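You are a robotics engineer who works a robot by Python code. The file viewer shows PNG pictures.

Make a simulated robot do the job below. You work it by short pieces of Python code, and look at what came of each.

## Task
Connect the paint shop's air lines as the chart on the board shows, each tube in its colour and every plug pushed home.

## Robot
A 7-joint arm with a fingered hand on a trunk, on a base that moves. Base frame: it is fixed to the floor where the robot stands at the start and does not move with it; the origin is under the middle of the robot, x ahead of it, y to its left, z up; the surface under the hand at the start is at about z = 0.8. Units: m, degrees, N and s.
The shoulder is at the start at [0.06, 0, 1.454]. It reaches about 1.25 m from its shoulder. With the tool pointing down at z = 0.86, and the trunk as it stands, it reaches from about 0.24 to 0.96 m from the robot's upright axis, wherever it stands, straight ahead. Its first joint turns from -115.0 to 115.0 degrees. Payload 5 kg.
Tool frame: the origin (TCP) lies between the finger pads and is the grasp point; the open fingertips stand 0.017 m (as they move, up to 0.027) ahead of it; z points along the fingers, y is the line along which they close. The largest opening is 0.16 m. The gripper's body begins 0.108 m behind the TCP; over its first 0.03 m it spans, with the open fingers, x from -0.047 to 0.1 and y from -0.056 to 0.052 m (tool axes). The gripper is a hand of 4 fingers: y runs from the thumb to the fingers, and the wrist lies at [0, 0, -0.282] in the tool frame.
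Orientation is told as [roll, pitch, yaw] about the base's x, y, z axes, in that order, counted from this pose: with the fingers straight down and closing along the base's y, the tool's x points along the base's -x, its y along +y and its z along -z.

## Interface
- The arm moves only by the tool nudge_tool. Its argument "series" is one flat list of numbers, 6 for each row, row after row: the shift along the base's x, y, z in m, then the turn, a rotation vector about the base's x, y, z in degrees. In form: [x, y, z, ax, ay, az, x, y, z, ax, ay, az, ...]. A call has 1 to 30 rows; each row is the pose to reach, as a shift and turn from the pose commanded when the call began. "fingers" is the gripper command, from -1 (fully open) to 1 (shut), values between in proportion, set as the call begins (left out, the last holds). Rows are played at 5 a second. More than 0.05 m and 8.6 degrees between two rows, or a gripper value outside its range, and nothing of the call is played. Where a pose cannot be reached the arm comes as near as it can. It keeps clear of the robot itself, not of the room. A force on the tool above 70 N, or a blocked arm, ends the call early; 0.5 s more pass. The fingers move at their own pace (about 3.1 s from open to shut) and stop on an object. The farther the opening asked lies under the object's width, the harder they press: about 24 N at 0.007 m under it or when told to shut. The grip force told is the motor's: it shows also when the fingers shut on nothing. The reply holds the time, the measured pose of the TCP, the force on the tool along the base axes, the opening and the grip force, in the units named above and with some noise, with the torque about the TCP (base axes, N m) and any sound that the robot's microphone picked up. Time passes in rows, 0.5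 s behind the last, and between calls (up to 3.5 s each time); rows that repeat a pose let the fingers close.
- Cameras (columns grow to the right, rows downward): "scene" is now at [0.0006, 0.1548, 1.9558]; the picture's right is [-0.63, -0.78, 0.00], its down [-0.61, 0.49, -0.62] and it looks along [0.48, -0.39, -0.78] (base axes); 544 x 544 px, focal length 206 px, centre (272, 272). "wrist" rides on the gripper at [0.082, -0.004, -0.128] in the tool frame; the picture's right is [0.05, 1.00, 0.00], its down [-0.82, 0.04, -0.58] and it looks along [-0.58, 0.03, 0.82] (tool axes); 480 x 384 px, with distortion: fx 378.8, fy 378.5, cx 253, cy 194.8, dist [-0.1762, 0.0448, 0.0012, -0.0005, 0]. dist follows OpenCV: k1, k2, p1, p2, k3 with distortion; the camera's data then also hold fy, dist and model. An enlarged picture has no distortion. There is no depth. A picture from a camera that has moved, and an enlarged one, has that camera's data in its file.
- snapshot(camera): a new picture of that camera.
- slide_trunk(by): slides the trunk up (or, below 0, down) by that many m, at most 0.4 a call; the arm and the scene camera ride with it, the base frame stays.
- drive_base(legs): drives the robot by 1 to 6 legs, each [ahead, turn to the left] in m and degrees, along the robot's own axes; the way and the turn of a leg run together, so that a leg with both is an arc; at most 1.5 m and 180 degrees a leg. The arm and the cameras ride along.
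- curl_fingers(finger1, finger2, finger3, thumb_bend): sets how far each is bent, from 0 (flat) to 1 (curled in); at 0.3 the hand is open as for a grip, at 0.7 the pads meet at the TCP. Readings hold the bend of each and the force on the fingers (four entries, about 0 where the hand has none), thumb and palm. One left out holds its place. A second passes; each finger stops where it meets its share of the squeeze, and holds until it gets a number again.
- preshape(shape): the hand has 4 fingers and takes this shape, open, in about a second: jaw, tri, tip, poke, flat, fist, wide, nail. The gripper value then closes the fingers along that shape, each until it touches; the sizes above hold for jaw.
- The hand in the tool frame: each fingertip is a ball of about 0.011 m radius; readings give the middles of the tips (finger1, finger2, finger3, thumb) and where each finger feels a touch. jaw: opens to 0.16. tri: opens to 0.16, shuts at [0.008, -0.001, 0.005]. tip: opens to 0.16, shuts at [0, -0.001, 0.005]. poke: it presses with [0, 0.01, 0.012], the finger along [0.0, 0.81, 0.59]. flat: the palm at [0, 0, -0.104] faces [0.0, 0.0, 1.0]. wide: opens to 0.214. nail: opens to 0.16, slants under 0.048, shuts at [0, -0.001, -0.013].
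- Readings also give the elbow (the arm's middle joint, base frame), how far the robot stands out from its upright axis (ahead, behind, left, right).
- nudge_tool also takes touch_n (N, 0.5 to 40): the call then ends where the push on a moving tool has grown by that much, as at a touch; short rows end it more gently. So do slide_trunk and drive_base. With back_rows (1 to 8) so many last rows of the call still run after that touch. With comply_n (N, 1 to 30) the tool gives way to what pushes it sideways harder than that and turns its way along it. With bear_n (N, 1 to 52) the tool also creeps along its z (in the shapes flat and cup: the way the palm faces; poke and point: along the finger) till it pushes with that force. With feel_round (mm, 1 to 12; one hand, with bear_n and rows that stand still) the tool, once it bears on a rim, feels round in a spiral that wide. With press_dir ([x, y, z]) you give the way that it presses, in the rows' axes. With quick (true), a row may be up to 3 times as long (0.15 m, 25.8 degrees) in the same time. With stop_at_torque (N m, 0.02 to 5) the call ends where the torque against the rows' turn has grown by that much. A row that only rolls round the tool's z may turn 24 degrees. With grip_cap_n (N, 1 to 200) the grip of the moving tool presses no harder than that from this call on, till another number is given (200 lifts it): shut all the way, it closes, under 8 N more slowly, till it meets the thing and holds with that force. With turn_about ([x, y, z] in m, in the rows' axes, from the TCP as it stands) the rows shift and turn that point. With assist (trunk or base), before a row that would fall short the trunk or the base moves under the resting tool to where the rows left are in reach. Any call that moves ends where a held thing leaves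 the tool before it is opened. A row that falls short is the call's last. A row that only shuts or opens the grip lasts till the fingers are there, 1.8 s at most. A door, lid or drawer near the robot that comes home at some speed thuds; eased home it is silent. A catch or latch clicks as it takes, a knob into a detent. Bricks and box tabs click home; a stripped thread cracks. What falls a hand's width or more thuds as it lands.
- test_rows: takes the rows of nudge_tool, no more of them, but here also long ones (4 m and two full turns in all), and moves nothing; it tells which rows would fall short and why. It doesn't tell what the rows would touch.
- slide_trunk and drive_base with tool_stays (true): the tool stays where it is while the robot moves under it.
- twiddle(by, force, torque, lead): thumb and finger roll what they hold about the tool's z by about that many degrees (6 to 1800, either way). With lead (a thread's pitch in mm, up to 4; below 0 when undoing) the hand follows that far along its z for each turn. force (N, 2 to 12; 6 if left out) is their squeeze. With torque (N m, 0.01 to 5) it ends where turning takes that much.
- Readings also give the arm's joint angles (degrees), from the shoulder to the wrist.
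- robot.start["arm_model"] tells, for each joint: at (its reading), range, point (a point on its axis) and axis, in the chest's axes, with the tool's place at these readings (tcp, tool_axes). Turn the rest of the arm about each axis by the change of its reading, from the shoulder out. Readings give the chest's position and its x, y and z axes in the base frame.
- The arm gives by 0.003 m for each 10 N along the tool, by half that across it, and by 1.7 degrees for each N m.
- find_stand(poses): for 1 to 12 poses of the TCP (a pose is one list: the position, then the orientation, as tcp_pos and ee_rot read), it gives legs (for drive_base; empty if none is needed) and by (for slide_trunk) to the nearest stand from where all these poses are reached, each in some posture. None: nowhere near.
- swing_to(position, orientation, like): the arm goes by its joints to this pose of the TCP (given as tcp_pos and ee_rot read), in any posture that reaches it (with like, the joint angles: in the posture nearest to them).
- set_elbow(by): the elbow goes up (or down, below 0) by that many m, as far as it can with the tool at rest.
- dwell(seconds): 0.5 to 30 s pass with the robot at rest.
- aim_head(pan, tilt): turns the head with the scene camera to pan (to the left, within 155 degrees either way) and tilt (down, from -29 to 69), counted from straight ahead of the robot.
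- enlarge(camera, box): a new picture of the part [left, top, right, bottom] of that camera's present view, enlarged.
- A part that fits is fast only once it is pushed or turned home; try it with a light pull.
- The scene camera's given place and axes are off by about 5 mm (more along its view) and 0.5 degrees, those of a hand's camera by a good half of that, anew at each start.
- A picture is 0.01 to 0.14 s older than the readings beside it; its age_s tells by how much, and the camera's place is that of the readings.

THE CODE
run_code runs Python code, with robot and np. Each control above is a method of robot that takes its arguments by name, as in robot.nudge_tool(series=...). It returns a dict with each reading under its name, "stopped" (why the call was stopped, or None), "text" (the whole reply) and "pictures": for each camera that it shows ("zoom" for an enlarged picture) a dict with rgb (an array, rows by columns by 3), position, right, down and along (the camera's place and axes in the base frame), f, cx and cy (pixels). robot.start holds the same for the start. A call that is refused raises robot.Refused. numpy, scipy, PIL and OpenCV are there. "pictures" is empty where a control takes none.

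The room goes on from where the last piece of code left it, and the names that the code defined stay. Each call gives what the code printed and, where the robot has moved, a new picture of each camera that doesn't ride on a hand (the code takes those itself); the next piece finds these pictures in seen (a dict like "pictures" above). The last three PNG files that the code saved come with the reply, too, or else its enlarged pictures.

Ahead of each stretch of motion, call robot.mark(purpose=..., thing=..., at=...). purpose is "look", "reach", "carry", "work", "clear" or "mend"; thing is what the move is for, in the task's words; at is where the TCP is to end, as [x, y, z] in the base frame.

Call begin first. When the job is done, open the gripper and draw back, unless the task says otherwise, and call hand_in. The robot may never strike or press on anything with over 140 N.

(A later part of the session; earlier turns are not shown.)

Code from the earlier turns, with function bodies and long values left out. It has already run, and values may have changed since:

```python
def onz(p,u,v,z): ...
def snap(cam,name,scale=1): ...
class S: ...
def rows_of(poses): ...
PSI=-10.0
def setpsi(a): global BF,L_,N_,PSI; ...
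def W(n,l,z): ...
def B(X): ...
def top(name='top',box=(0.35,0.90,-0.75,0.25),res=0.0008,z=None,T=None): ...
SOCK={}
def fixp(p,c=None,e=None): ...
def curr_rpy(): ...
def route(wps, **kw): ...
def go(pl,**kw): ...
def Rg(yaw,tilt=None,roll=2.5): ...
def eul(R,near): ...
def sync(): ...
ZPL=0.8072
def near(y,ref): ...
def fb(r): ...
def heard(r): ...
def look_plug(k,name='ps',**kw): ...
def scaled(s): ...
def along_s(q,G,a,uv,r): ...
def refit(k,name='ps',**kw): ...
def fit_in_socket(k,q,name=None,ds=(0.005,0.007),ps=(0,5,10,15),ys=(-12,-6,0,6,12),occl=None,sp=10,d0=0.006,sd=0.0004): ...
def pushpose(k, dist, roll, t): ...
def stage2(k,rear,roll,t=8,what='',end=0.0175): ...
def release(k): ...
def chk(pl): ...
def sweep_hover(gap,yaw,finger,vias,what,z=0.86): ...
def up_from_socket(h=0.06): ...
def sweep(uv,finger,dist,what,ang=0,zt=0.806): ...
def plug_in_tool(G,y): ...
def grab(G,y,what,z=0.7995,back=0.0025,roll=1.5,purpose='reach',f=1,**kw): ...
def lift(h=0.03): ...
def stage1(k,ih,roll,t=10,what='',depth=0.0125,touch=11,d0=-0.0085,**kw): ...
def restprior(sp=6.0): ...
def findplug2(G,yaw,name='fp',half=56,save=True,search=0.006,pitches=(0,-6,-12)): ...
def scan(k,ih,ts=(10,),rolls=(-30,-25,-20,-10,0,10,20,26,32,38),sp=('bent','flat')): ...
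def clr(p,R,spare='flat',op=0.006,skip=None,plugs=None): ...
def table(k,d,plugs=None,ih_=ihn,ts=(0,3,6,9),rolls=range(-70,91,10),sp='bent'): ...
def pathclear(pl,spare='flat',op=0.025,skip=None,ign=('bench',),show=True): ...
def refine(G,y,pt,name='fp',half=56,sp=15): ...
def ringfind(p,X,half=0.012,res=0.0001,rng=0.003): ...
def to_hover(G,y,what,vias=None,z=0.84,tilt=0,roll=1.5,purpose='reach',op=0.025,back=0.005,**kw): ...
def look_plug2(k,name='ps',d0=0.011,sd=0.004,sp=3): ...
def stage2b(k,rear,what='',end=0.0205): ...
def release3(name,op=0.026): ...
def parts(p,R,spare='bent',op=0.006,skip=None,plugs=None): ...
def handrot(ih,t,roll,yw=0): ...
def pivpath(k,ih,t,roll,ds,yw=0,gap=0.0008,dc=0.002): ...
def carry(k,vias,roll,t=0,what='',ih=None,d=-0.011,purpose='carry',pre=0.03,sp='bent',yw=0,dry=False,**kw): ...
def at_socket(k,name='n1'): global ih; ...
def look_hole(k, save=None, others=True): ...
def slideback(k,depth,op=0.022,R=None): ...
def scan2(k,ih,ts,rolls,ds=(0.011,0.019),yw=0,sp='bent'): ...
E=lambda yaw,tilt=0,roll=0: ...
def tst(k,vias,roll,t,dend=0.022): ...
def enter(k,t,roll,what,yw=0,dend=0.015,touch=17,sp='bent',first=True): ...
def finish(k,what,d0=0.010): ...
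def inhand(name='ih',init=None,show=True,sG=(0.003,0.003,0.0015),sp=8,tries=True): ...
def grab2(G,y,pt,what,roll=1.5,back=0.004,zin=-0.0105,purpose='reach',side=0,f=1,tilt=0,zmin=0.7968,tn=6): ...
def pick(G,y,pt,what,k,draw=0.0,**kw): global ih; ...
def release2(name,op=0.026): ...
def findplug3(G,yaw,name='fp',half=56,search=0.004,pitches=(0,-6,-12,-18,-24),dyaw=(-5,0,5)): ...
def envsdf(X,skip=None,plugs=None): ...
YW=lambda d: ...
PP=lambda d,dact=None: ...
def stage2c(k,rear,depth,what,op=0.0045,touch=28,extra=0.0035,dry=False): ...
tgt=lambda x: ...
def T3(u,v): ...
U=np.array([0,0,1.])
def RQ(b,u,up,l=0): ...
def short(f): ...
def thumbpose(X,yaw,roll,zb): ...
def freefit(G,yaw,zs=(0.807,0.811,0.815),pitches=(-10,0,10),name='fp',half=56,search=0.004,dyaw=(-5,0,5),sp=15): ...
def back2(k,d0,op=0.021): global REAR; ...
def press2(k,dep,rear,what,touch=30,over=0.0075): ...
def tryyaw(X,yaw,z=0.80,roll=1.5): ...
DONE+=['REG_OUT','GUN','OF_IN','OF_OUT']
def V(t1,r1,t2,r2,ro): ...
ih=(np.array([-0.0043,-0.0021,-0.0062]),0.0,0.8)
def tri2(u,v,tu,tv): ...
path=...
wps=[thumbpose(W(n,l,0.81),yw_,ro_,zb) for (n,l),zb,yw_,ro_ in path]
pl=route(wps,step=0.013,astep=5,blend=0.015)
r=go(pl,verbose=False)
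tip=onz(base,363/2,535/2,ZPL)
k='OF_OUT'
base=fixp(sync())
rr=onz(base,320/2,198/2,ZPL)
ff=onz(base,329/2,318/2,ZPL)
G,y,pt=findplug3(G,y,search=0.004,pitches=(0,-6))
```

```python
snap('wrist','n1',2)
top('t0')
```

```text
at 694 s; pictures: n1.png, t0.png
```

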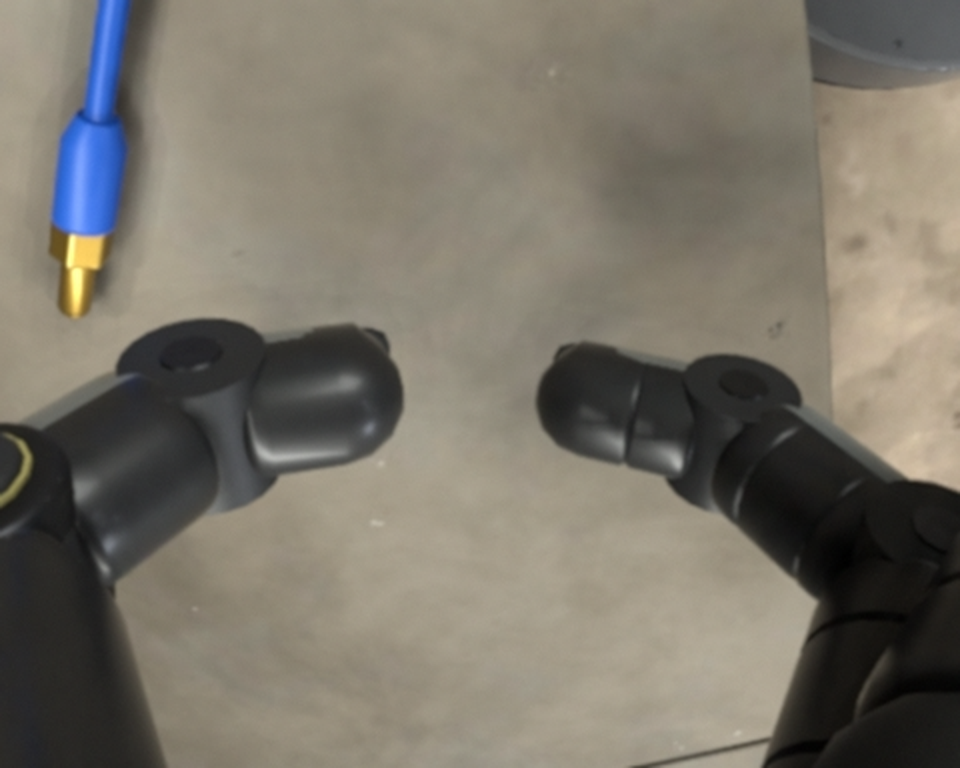

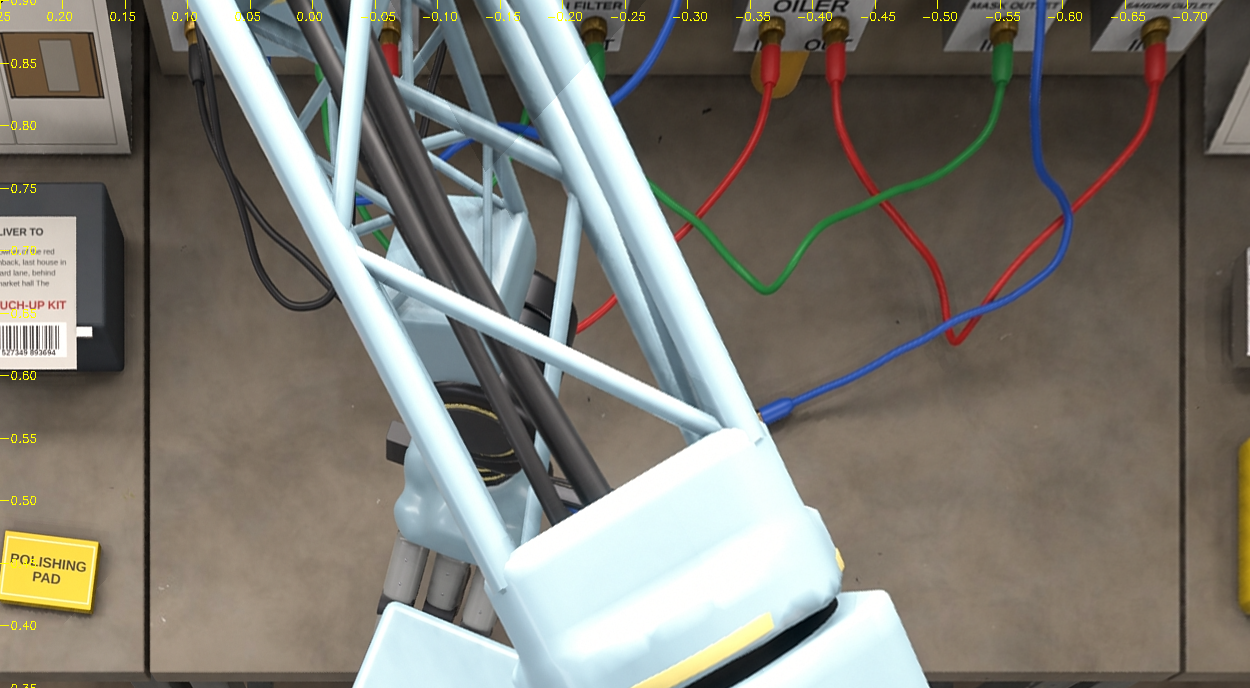

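```python
base=fixp(sync())
G=onz(base,90/2,178/2,ZPL); rr=onz(base,100/2,118/2,ZPL); ff=onz(base,74/2,312/2,ZPL)
y=np.degrees(np.arctan2(*(ff-rr)[1::-1])); print(B(G),y-PSI)
G,y,pt=findplug3(G,y,search=0.004,pitches=(0,-6),half=60)
if S.fq>25:
    sync()
    R=Rg(near(y,curr_rpy()[2]),0,2); e=eul(R,curr_rpy()[2])
    p=G-R@np.array([-0.005,-0.0018,-0.0077]); p[2]=0.828
    pl=route([(p+U*0.004,e),(p,e)],step=0.025,astep=6,blend=0.004); print(len(pl),chk(pl))
    robot.mark(purpose='reach',thing='blue tube, plug for OIL FILTER OUT',at=list(map(float,p)))
    r=go(pl,verbose=False); print(fb(r))
    sync(); snap('wrist','n1',2)
    G,y,pt=findplug3(G,y,search=0.006)
```

```text
[ 0.5208 -0.1738  0.8072] 50.28183010313592
plug [ 0.521  -0.1737  0.8076] yaw 49.8 pitch -1.9 inl 0.98 score 59
5 True
{'stopped': None, 'tcp_pos': [0.477, -0.2592, 0.8296], 'force': [0.4, 0.4, 0.8], 'opening': 0.0231, 'finger_force': 0.0, 'finger forces': [0.0, 0.1, 0.1, 0.0, 0.0, 0.0], 'bend': [0.01, 0.7, 0.01, 0.54], 'touch': None}
plug [ 0.5222 -0.1723  0.8077] yaw 50.4 pitch -1.3 inl 0.98 score 58
at 695 s; pictures: scene, n1.png, fp.png
```

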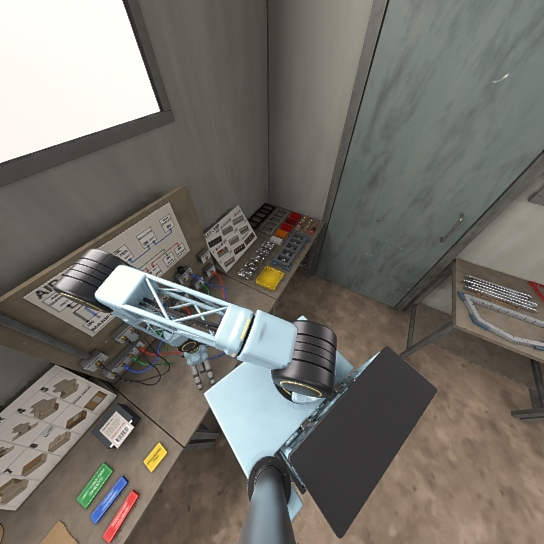

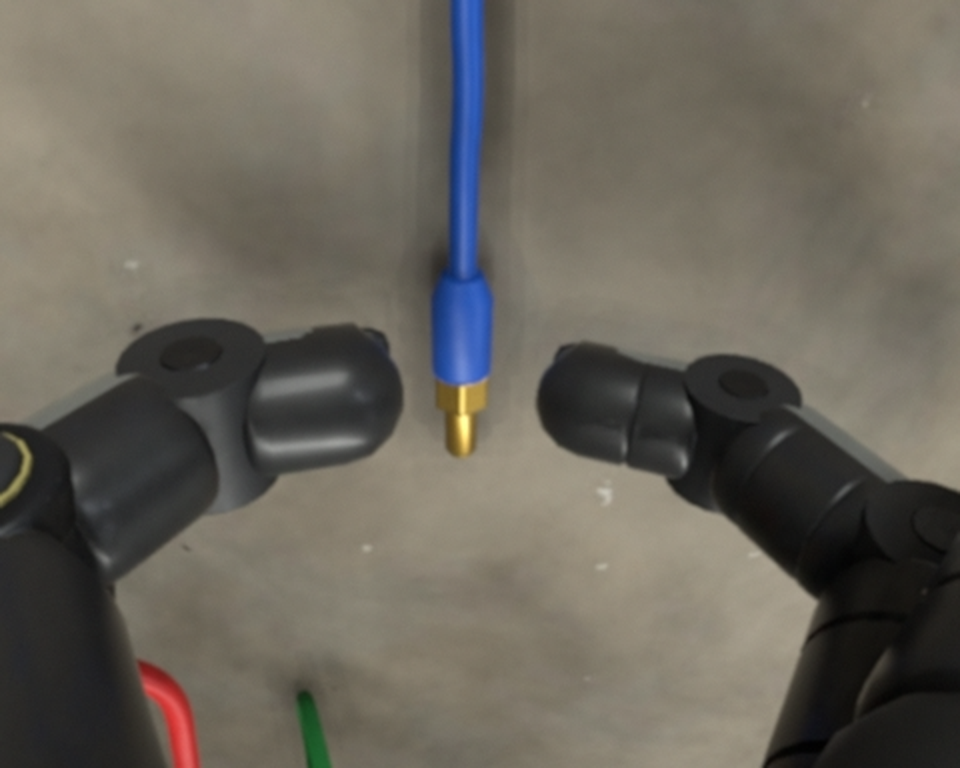

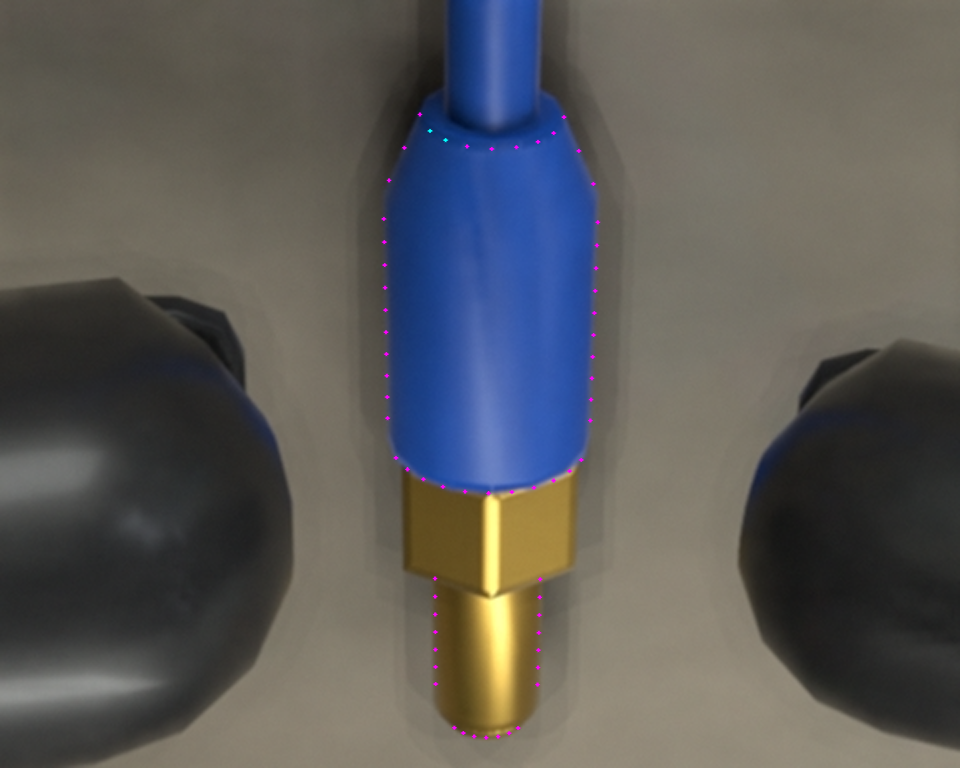

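```python
ok=pick(G,y,pt,'blue tube, plug for OIL FILTER OUT',k,roll=2,back=0.0045)
print(ok,ih,S.last['joint angles'])
top('t0')
```

```text
{'stopped': None, 'tcp_pos': [0.4799, -0.2593, 0.8003], 'force': [-0.5, -0.7, 0.8], 'opening': 0.0231, 'finger_force': 0.1, 'finger forces': [0.0, 0.0, 0.0, 0.0, 0.7, 0.0], 'bend': [0.01, 0.7, 0.01, 0.54], 'touch': [None, None, None, [-0.0001, -0.0245, -0.0007]]}
plug in tool [-6.5 -1.6 -9.5]
{'stopped': None, 'tcp_pos': [0.4799, -0.2591, 0.8001], 'force': [-0.4, -0.2, 0.9], 'opening': 0.0073, 'finger_force': 24.0, 'finger forces': [0.6, 18.6, 0.6, 0.1, 18.4, 0.1], 'bend': [0.11, 0.74, 0.11, 0.87], 'touch': [[0.0302, 0.1136, 0.0031], [-0.0002, 0.0054, -0.0122], [-0.0304, 0.1139, 0.0041], [0.0003, -0.0064, -0.0117]]}
expected in hand [-6.2 -1.8 -9.7] [-0.2 -1.3]
in hand G [-4.2 -1.5 -9.6] yaw -0.0 pitch -1.0 inl 1.00 score 37 scale 1.002
{'stopped': None, 'tcp_pos': [0.4793, -0.2587, 0.8248], 'force': [-0.8, 0.3, -0.1], 'opening': 0.0058, 'finger_force': 24.2, 'finger forces': [0.0, 19.1, 0.0, 0.1, 18.7, 0.0], 'bend': [0.25, 0.74, 0.26, 0.59], 'touch': [None, [-0.0002, 0.0058, -0.0111], None, [0.0002, -0.007, -0.0116]]}
in hand G [-4.1 -1.6 -9.3] yaw -0.0 pitch -0.7 inl 1.00 score 37 scale 0.992
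good grip
True (array([-0.0041, -0.0016, -0.0093]), np.float64(-0.03902055336272934), np.float64(-0.7291088274764342)) [-36.8, 72.2, -7.4, 115.9, -52.4, -11.1, -76.5]
at 700 s; pictures: scene, ih.png, t0.png
```

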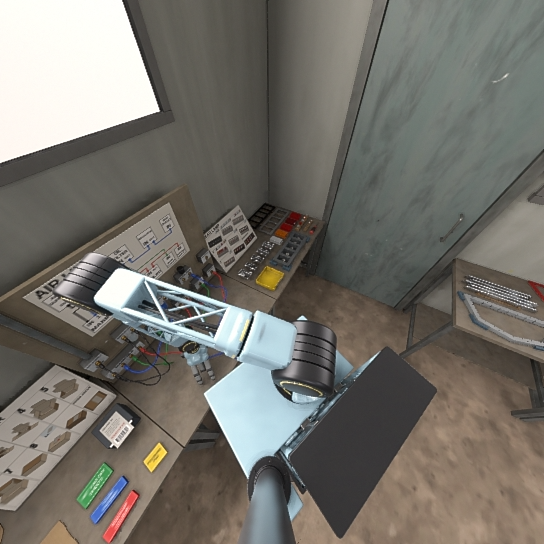

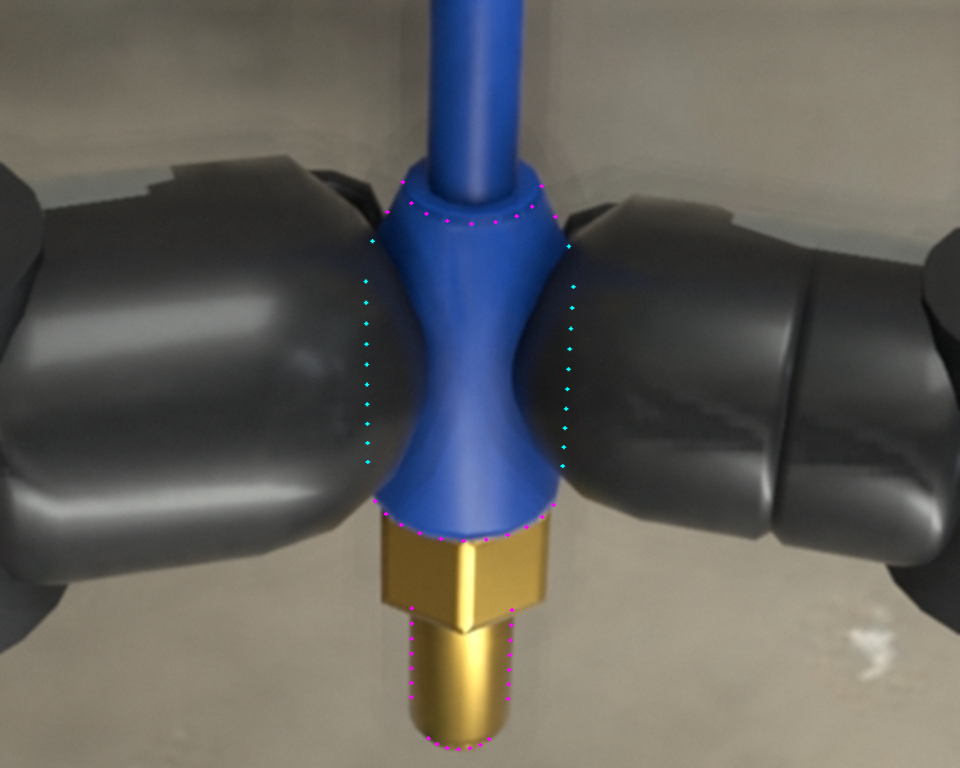

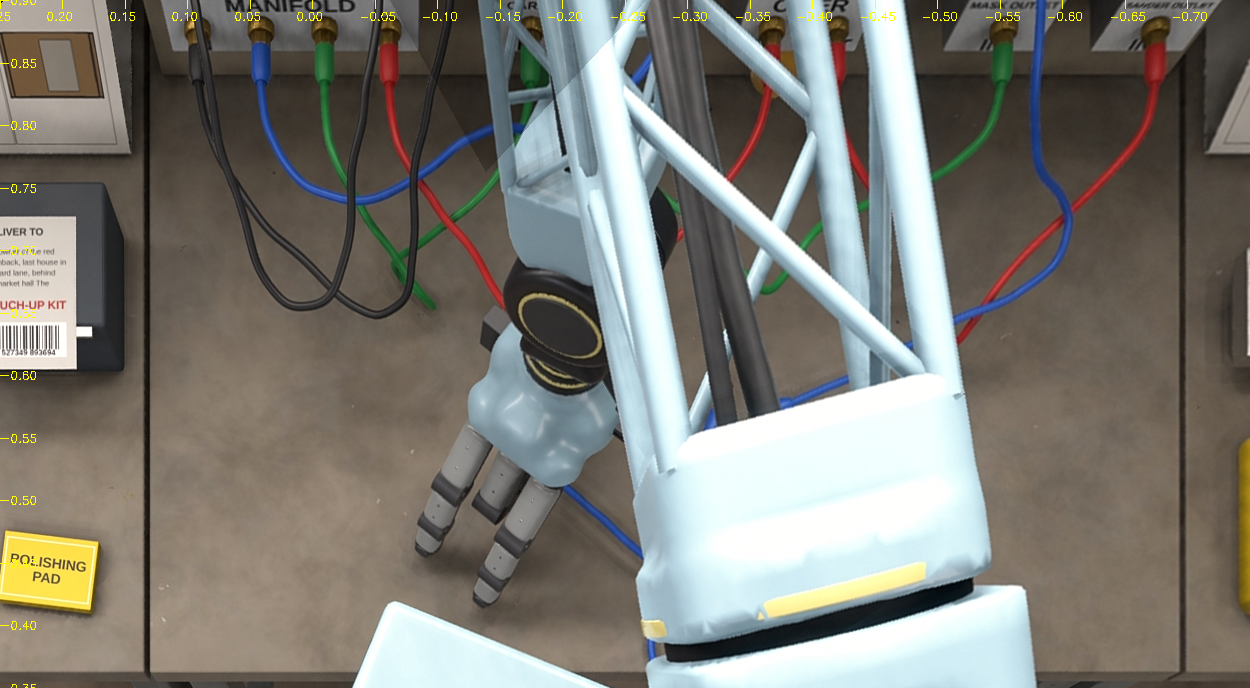

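```python
sync()
scan2(k,ih,(0,2),(25,30,35,40),ds=(0.011,0.022))
up_=[(W(0.515,-0.175,0.95),E(42,-4,2)),(W(0.53,-0.175,1.15),E(15,-8,4)),(W(0.55,-0.175,1.33),E(-8,-8,6))]
dn_=[(W(0.565,-0.185,1.255),E(-12,-8,10)),(W(0.655,-0.255,1.125),E(-10,-3,26))]
print(tst(k,up_+dn_,34,0)[:300])
pl=route(up_,step=0.034,astep=8); print(len(pl),chk(pl)); pathclear(pl,'bent',0.006)
```

```text
OF_OUT t 0 25:10/7 30:12/7 35:14/7 40:16/7
OF_OUT t 2 25:9/7 30:12/7 35:14/7 40:17/7
every row is in reach
17 True
clear 149 150 157 161 162 161 166 176 191 205 218 228 243 261 252 242 239 plugCF_OUT
at 700 s; pictures: scene
```

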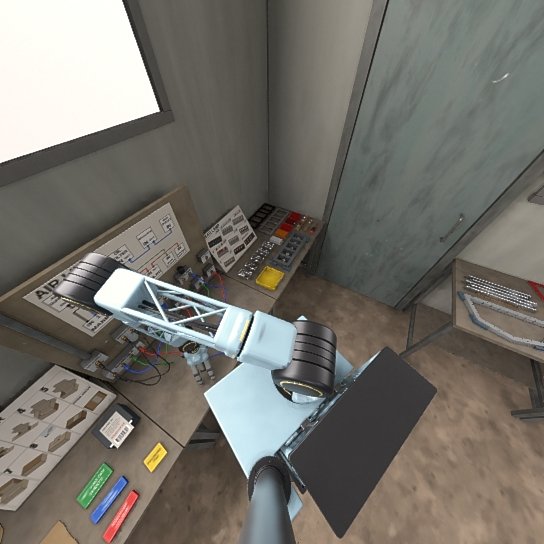

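```python
robot.mark(purpose='carry',thing='blue tube, plug for OIL FILTER OUT',at=list(map(float,SOCK[k]-N_*0.05)))
r=go(pl); print(fb(r),heard(r))
top('t0')
```

```text
{'stopped': None, 'clock': 703.9, 'tcp_pos': [0.51, -0.263, 1.3326], 'ee_rot': [6.4, -7.9, -18.3], 'force': [0.3, 0.3, -0.5], 'moment': [-0.03, 0.0, 0.02], 'opening': 0.0057, 'finger_force': 24.5, 'joint angles': [16.6, 13.4, 48.3, 131.3, -12.1, 30.7, -63.8]}
{'stopped': None, 'tcp_pos': [0.51, -0.263, 1.3326], 'force': [0.3, 0.3, -0.5], 'opening': 0.0057, 'finger_force': 24.5, 'finger forces': [0.0, 18.7, 0.0, 0.0, 18.4, 0.0], 'bend': [0.26, 0.74, 0.27, 0.87], 'touch': [None, [-0.0002, 0.005, -0.0116], None, [0.0005, -0.0067, -0.0112]]} None
at 704 s; pictures: scene, t0.png
```

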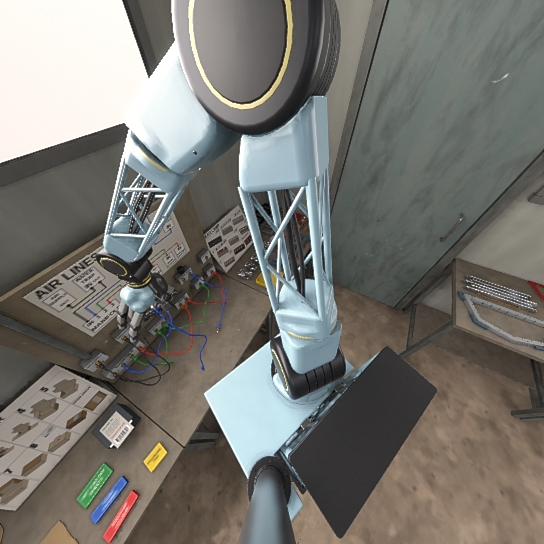

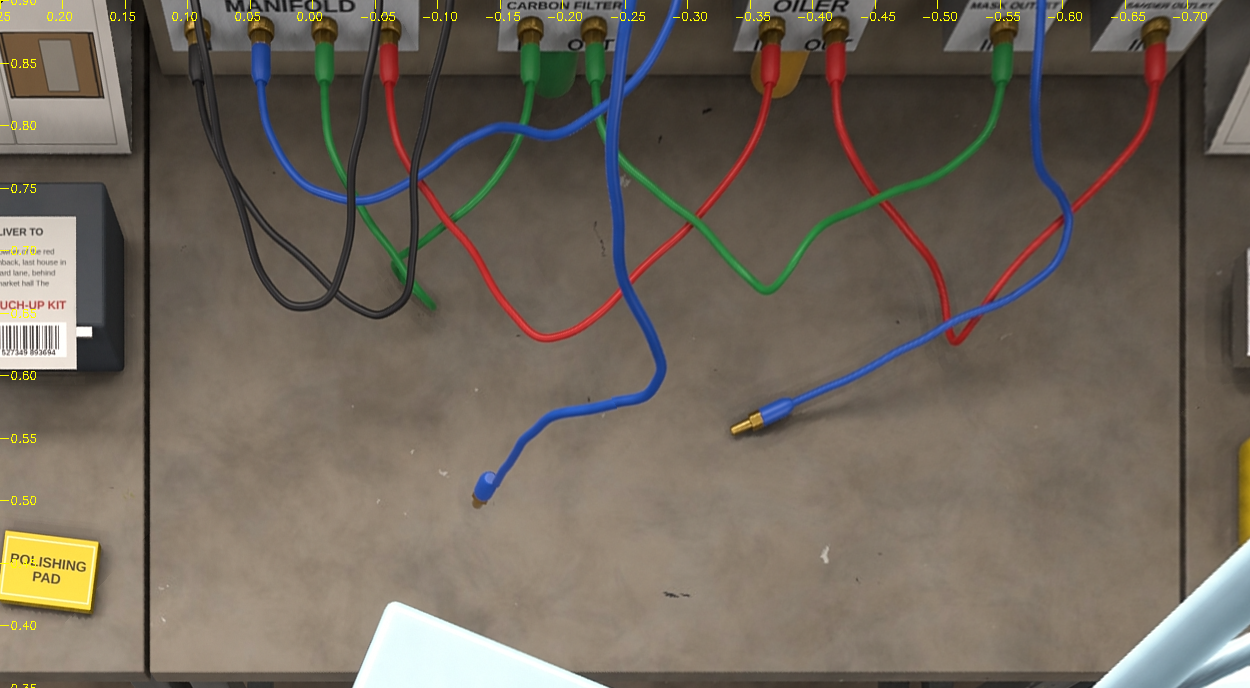

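```python
sync()
ih=inhand('ih',init=ih,sG=(0.001,0.003,0.002))
dn_=[(W(0.545,-0.215,1.255),E(-12,-8,10)),(W(0.645,-0.275,1.125),E(-10,-3,26))]
t_=tst(k,dn_,34,0); print(t_[:100])
if t_.startswith('every'):
    r=carry(k,dn_,34,t=0,what='blue tube, plug for OIL FILTER OUT',ih=ih,step=0.03)
    top('t0')
    at_socket(k)
```

```text
in hand G [ -3.7  -1.6 -10.2] yaw 0.2 pitch 1.4 inl 1.00 score 35 scale 0.988
every row is in reach
clear 239 239 238 229 214 198 181 157 133 107 81 56 35 22 19 plugOF_IN
15 {'stopped': None, 'clock': 713.7, 'tcp_pos': [0.6858, -0.4098, 1.0414], 'ee_rot': [34.3, 1.4, -9.1], 'force': [0.0, 0.6, -0.5], 'moment': [-0.03, -0.02, 0.03], 'opening': 0.0058, 'finger_force': 24.1, 'joint angles': [25.8, 74.6, 48.2, 89.3, -22.5, 44.3, -94.7]}
{'stopped': None, 'tcp_pos': [0.6858, -0.4098, 1.0414], 'force': [0.0, 0.6, -0.5], 'opening': 0.0058, 'finger_force': 24.1, 'finger forces': [0.1, 18.8, 0.0, 0.0, 18.5, 0.0], 'bend': [0.26, 0.74, 0.27, 0.87], 'touch': [None, [0.0001, 0.0047, -0.0109], None, [-0.0007, -0.0073, -0.0116]]}
holes [('OF_OUT', 0.6, [-0.1, -0.4])] offset [-0.1 -0.1 -0.3]
in hand G [ -3.8  -1.6 -10. ] yaw 0.5 pitch 0.6 inl 0.88 score 33 scale 0.991
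tip from mouth (n,l,z) mm [-10.3  -0.9  -1.9] plug yaw 0.2 pitch -0.5
at 714 s; pictures: scene, t0.png, ih.png, n1.png
```

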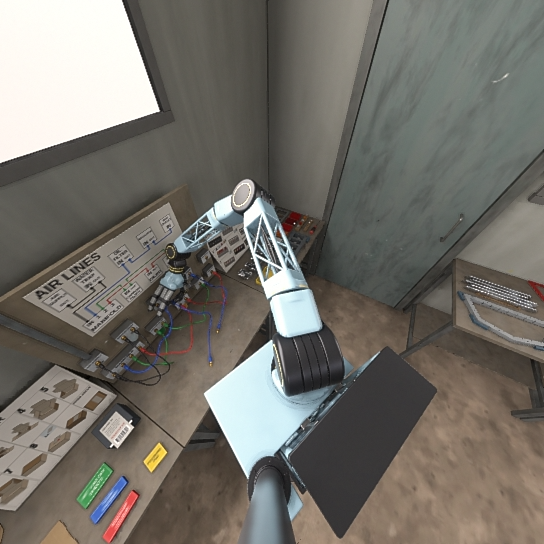

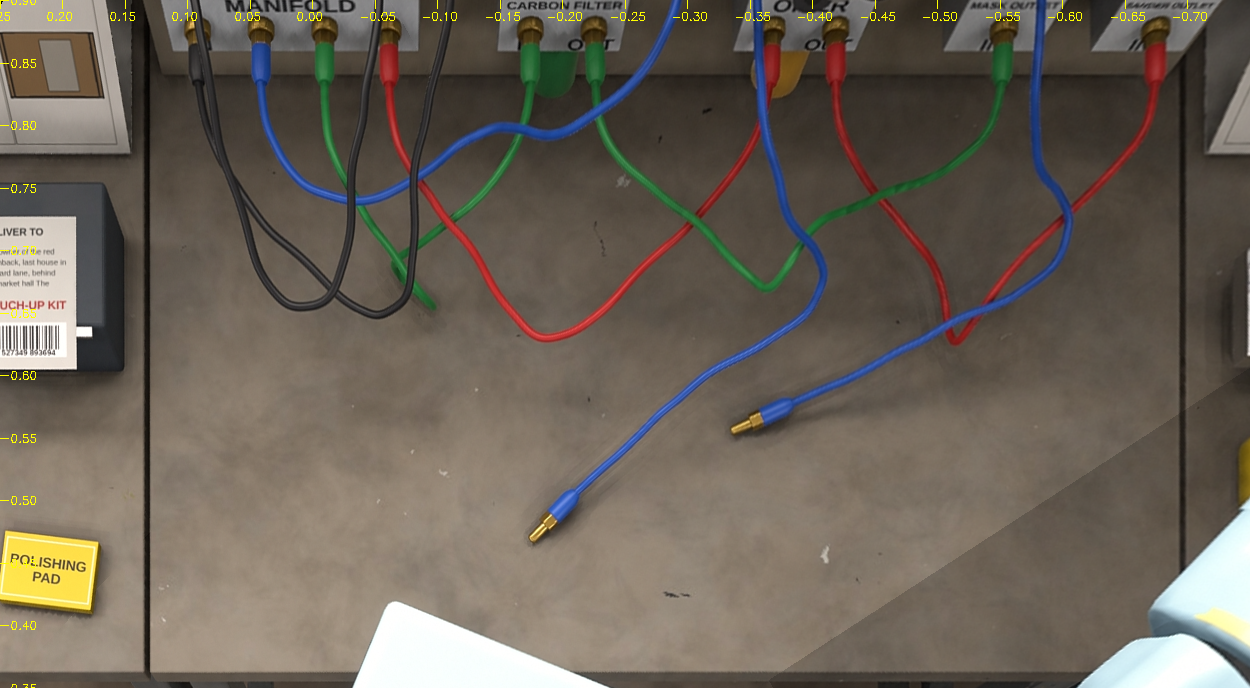

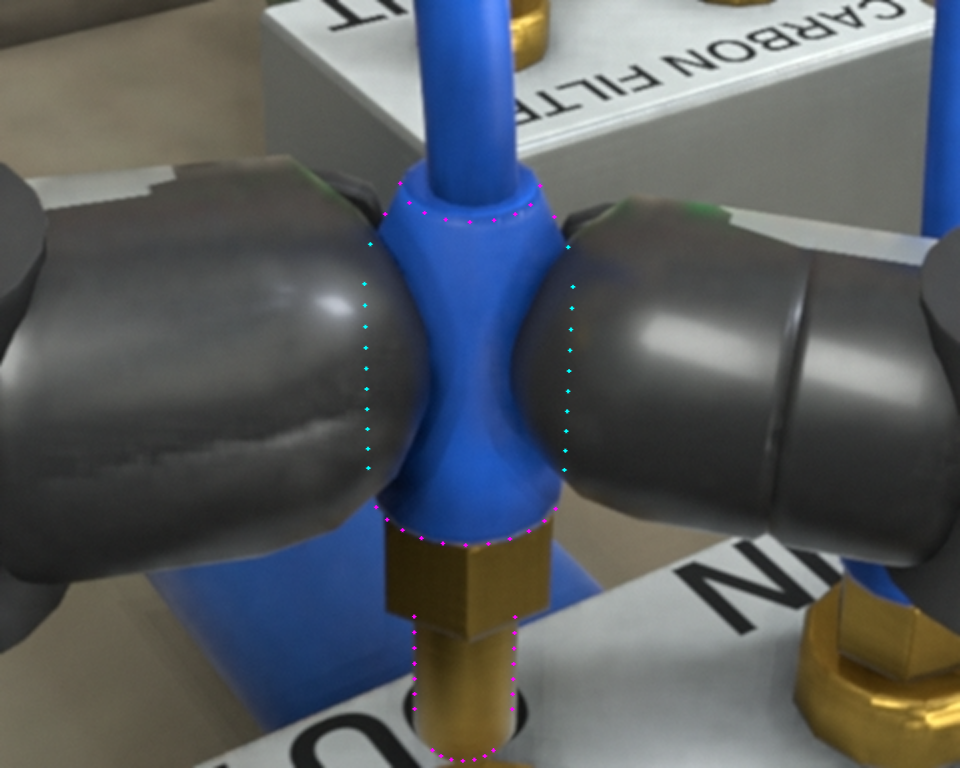

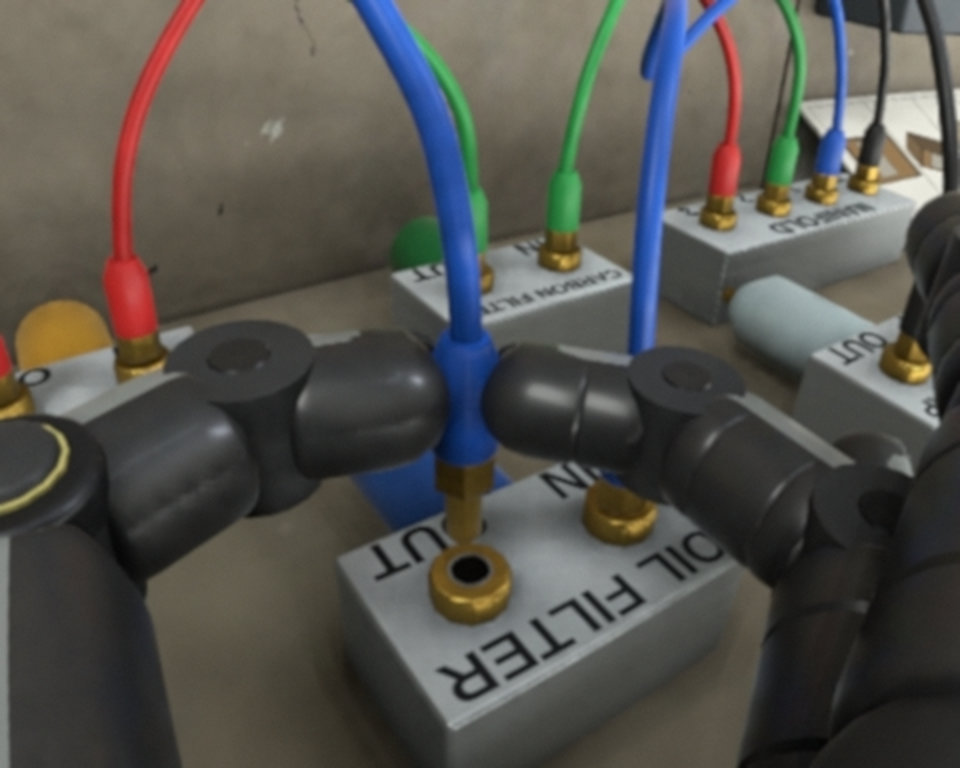

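```python
r=enter(k,0.5,34,'blue plug into OIL FILTER OUT',dend=0.0245,touch=25)
```

```text
holes [('OF_OUT', 0.43, [-0.2, 0.1])] offset [ 0.1 -0.2  0. ]
tip from mouth (n,l,z) mm [-4.6 -0.1  0.6] plug yaw 0.3 pitch 0.2
clear 15 15 14 14 14 14 14 14 13 13 12 12 10 8 board
{'stopped': None, 'tcp_pos': [0.6992, -0.4087, 1.0415], 'force': [-1.2, 0.2, -0.9], 'opening': 0.0058, 'finger_force': 24.0, 'finger forces': [0.0, 18.9, 0.0, 0.0, 18.7, 0.0], 'bend': [0.26, 0.74, 0.27, 0.87], 'touch': [None, [0.0001, 0.0051, -0.01], None, [0.001, -0.0066, -0.0108]]}
{'stopped': None, 'tcp_pos': [0.7138, -0.4129, 1.0434], 'force': [-14.1, 0.4, 1.9], 'opening': 0.0061, 'finger_force': 24.3, 'finger forces': [0.1, 20.9, 0.0, 0.0, 21.5, 0.1], 'bend': [0.26, 0.74, 0.27, 0.87], 'touch': [None, [0.0009, 0.0051, -0.0093], None, [0.001, -0.0076, -0.0103]]}
['heard: snap']
at 718 s; pictures: scene, n2.png
```

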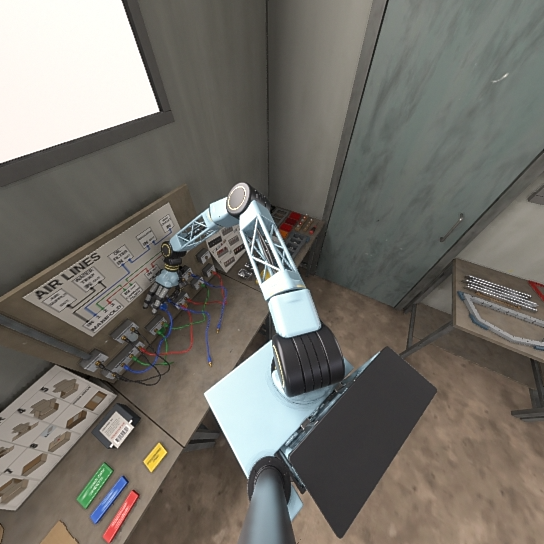

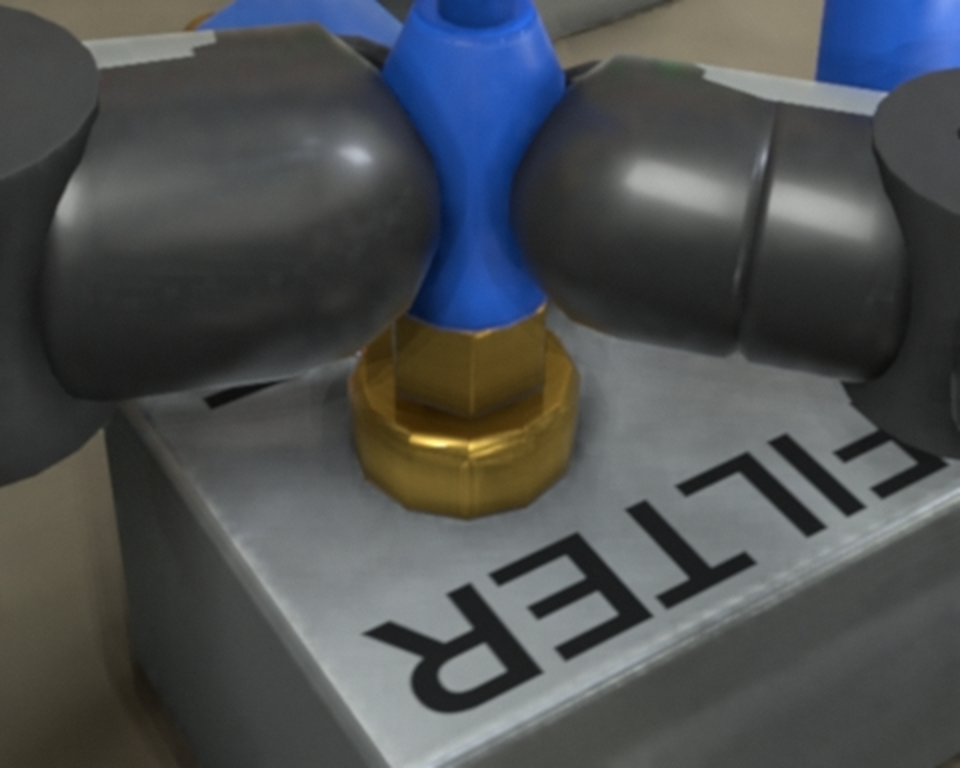

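```python
DONE.append('OF_OUT')
release2('blue plug in OIL FILTER OUT')
top('t0')
sync(); k='REG_IN'
def A2path(n,l,yaw):
    there=[(W(0.69,-0.30,1.115),E(-8,-3,28)),(W(0.53,-0.26,1.11),E(-95,0,8)),(W(n,l,0.97),E(yaw+15,0,2))]
    hov=[(W(n,l,0.89),E(yaw,0,2)),(W(n,l,0.80),E(yaw,0,2))]
    back=[(W(n,l-0.02,0.90),E(yaw+10,-5,2)),(W(0.48,-0.31,1.0),E(-150,-15,2)),(W(0.52,-0.41,1.08),E(-75,-15,-8)),(W(0.63,-0.43,1.09),E(-15,-10,-40)),(W(0.77,-0.43,1.045),E(12,-7,-48))]
    return there,hov,back
there,hov,back=A2path(0.51,-0.21,-220)
pl=route(there+hov[:1],step=0.045,astep=8.3); print(len(pl),chk(pl)); pathclear(pl)
pl2=route(there+hov+back,step=0.12,astep=20)
print(len(pl2)); print(robot.test_rows(series=rows_of(pl2))['text'][:300])
```

```text
{'stopped': None, 'tcp_pos': [0.7037, -0.4272, 1.0669], 'force': [-0.3, -0.2, -0.3], 'opening': 0.025, 'finger_force': 0.0, 'finger forces': [0.0, 0.1, 0.0, 0.0, 0.0, 0.1], 'bend': [0.04, 0.69, 0.05, 0.54], 'touch': None}
29 True
clear 27 55 82 95 102 105 110 107 105 104 107 109 111 105 100 96 95 99 108 121 137 145 140 138 135 128 120 121 125 plugOF_OUT
26
every row is in reach
fingertips at the last pose, as now bent (base frame): [[0.65, -0.465, 0.962], [0.683, -0.527, 1.038], [0.709, -0.457, 0.968], [0.684, -0.559, 1.076]]
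at 720 s; pictures: scene, t0.png
```

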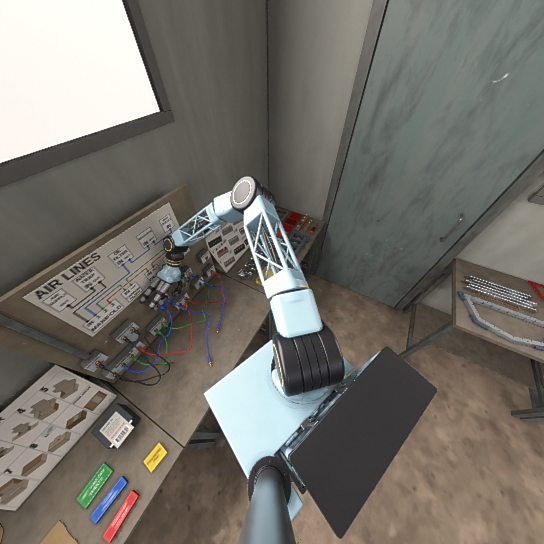

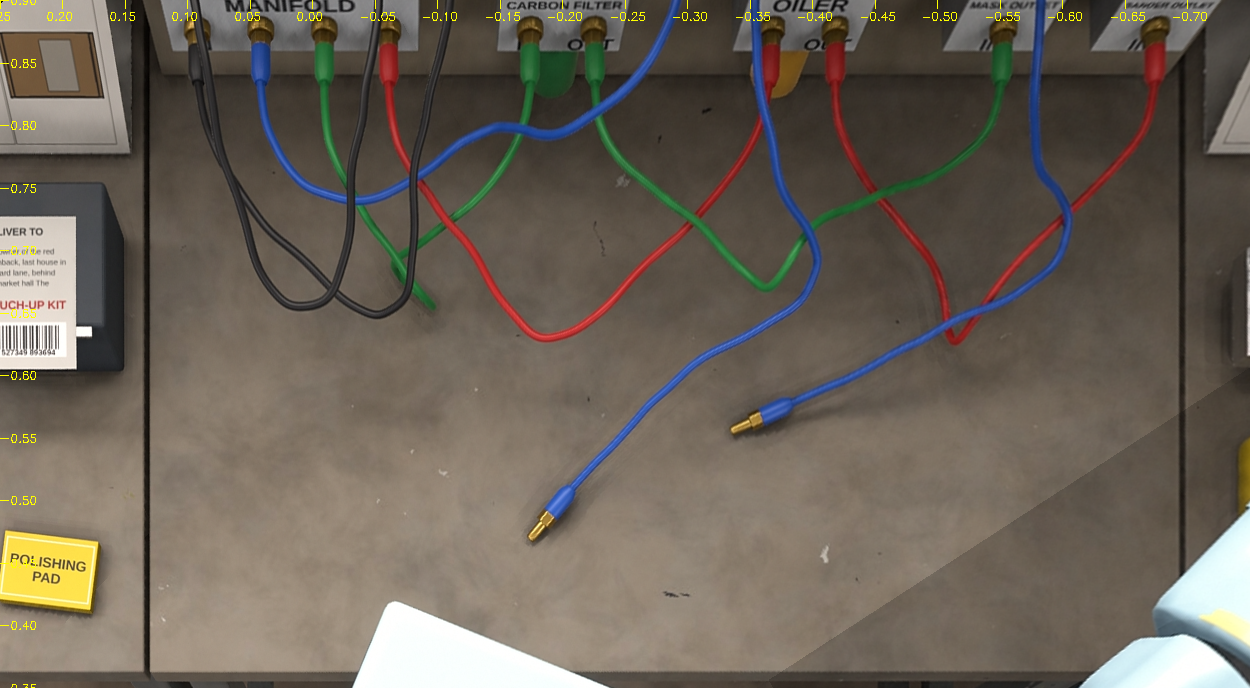

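```python
top('top_now')
```

```text
at 720 s; pictures: top_now.png
```

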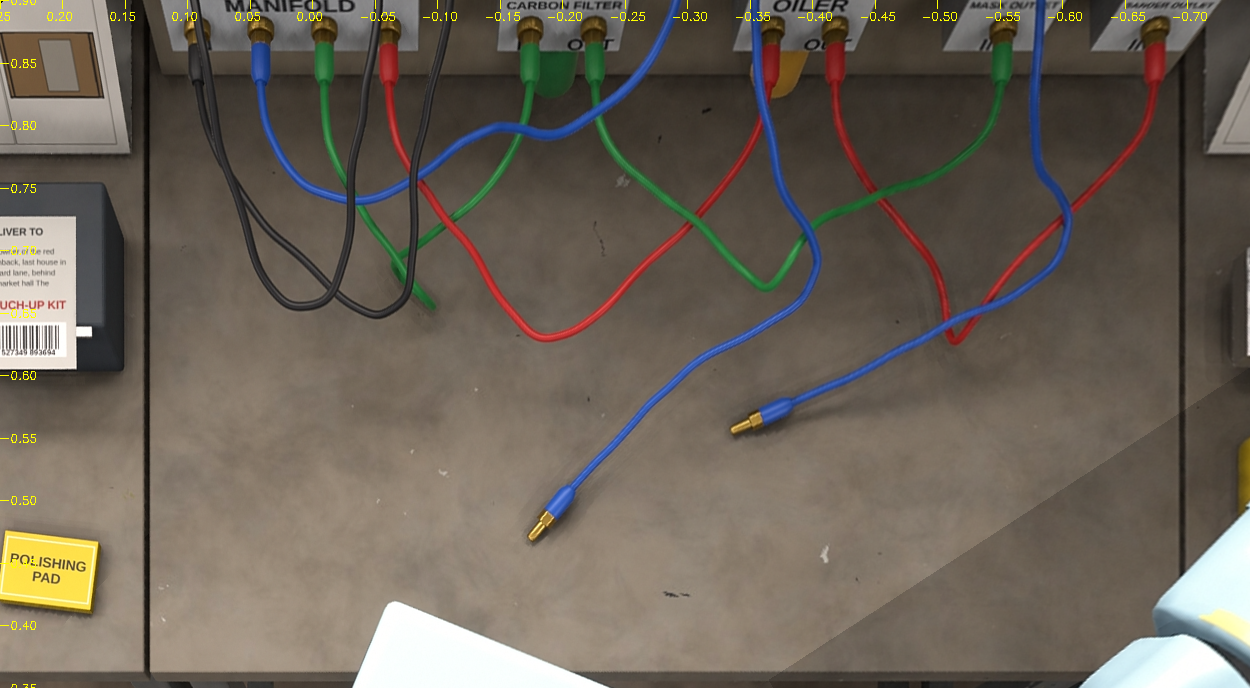

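```python
G=T3(560,503); print(B(G)); y=PSI-217
G,y,pt=findplug3(G,y,search=0.008,pitches=(0,-6,-12,-18,-24))
print(S.last['joints'] if 'joints' in S.last else S.last.keys())
```

```text
(G, yaw, name='fp', half=56, search=0.004, pitches=(0, -6, -12, -18, -24), dyaw=(-5, 0, 5))
[ 0.4976 -0.198   0.8072]
plug [ 0.5088 -0.1964  0.8075] yaw -222.0 pitch -2.0 inl 0.00 score 0
dict_keys(['stopped', 'text', 'clock', 'tcp_pos', 'ee_rot', 'force', 'moment', 'opening', 'finger_force', 'shape', 'bend', 'finger forces', 'fingertips', 'joint angles', 'elbow', "joints allow a turn about the tool's z of", 'trunk travel left (down, up)', 'robot x, y, heading', 'stands out', 'chest position', 'chest axes', 'head pan, tilt', 'stops so far', 'pictures'])
at 720 s; pictures: fp.png
```

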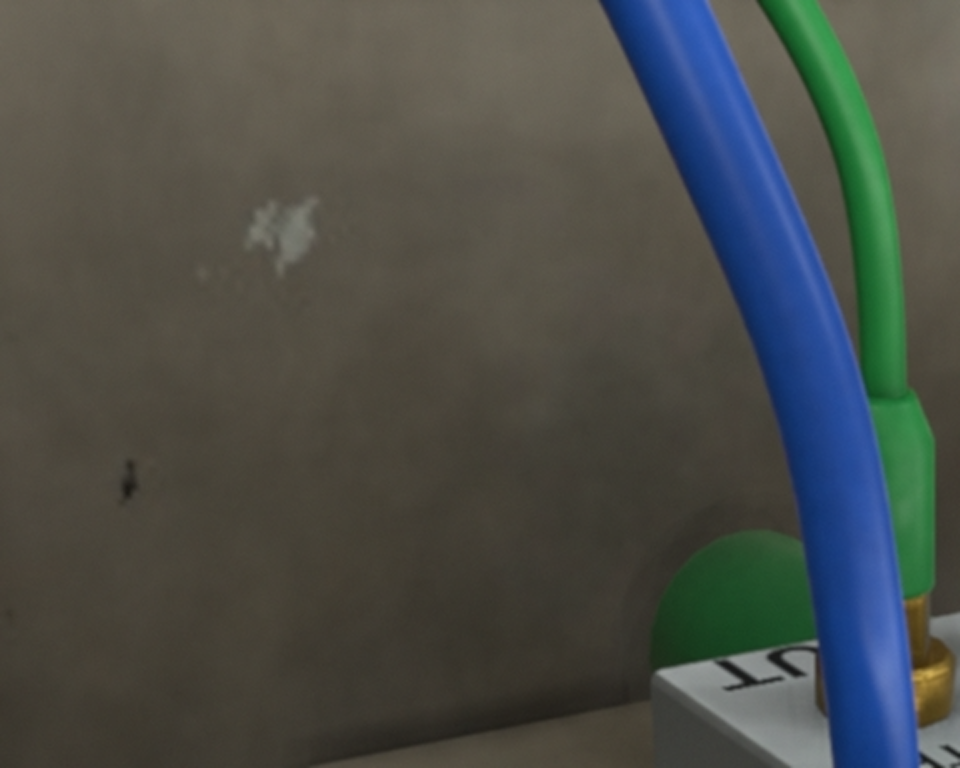

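```python
k='REG_IN'; what='blue tube, free plug of the oil filter OUT line'
G=T3(560,503); y=PSI-217
there,hov,back=A2path(0.50,-0.20,-217)
print(curr_rpy(), S.last['joint angles'])
r=to_hover(G,y,what,vias=there,roll=2)
if r is not None and not r['stopped']:
    G,y,pt=findplug3(G,y,search=0.006,pitches=(0,-6,-12,-18,-24)); print(S.last['joint angles'])
```

```text
[ 33.888    0.3834 -10.006 ] [26.0, 73.4, 49.2, 87.0, -21.7, 46.4, -94.8]
clear 26 52 81 93 102 105 109 108 106 104 106 108 112 106 101 98 97 101 110 123 140 151 146 145 144 140 131 133 143 137 plugOF_OUT
30 {'stopped': None, 'clock': 726.5, 'tcp_pos': [0.4574, -0.2836, 0.8428], 'ee_rot': [2.4, 0.0, 133.5], 'force': [-0.1, 0.2, 0.1], 'moment': [0.02, 0.02, 0.01], 'opening': 0.0253, 'finger_force': 0.0, 'joint angles': [-10.3, 72.1, 17.3, 119.9, 62.8, -20.8, 59.9]}
plug [ 0.4958 -0.1951  0.8146] yaw -222.4 pitch -18.2 inl 0.94 score 56
[-10.3, 72.1, 17.3, 119.9, 62.8, -20.8, 59.9]
at 726 s; pictures: scene, n1.png, fp.png
```

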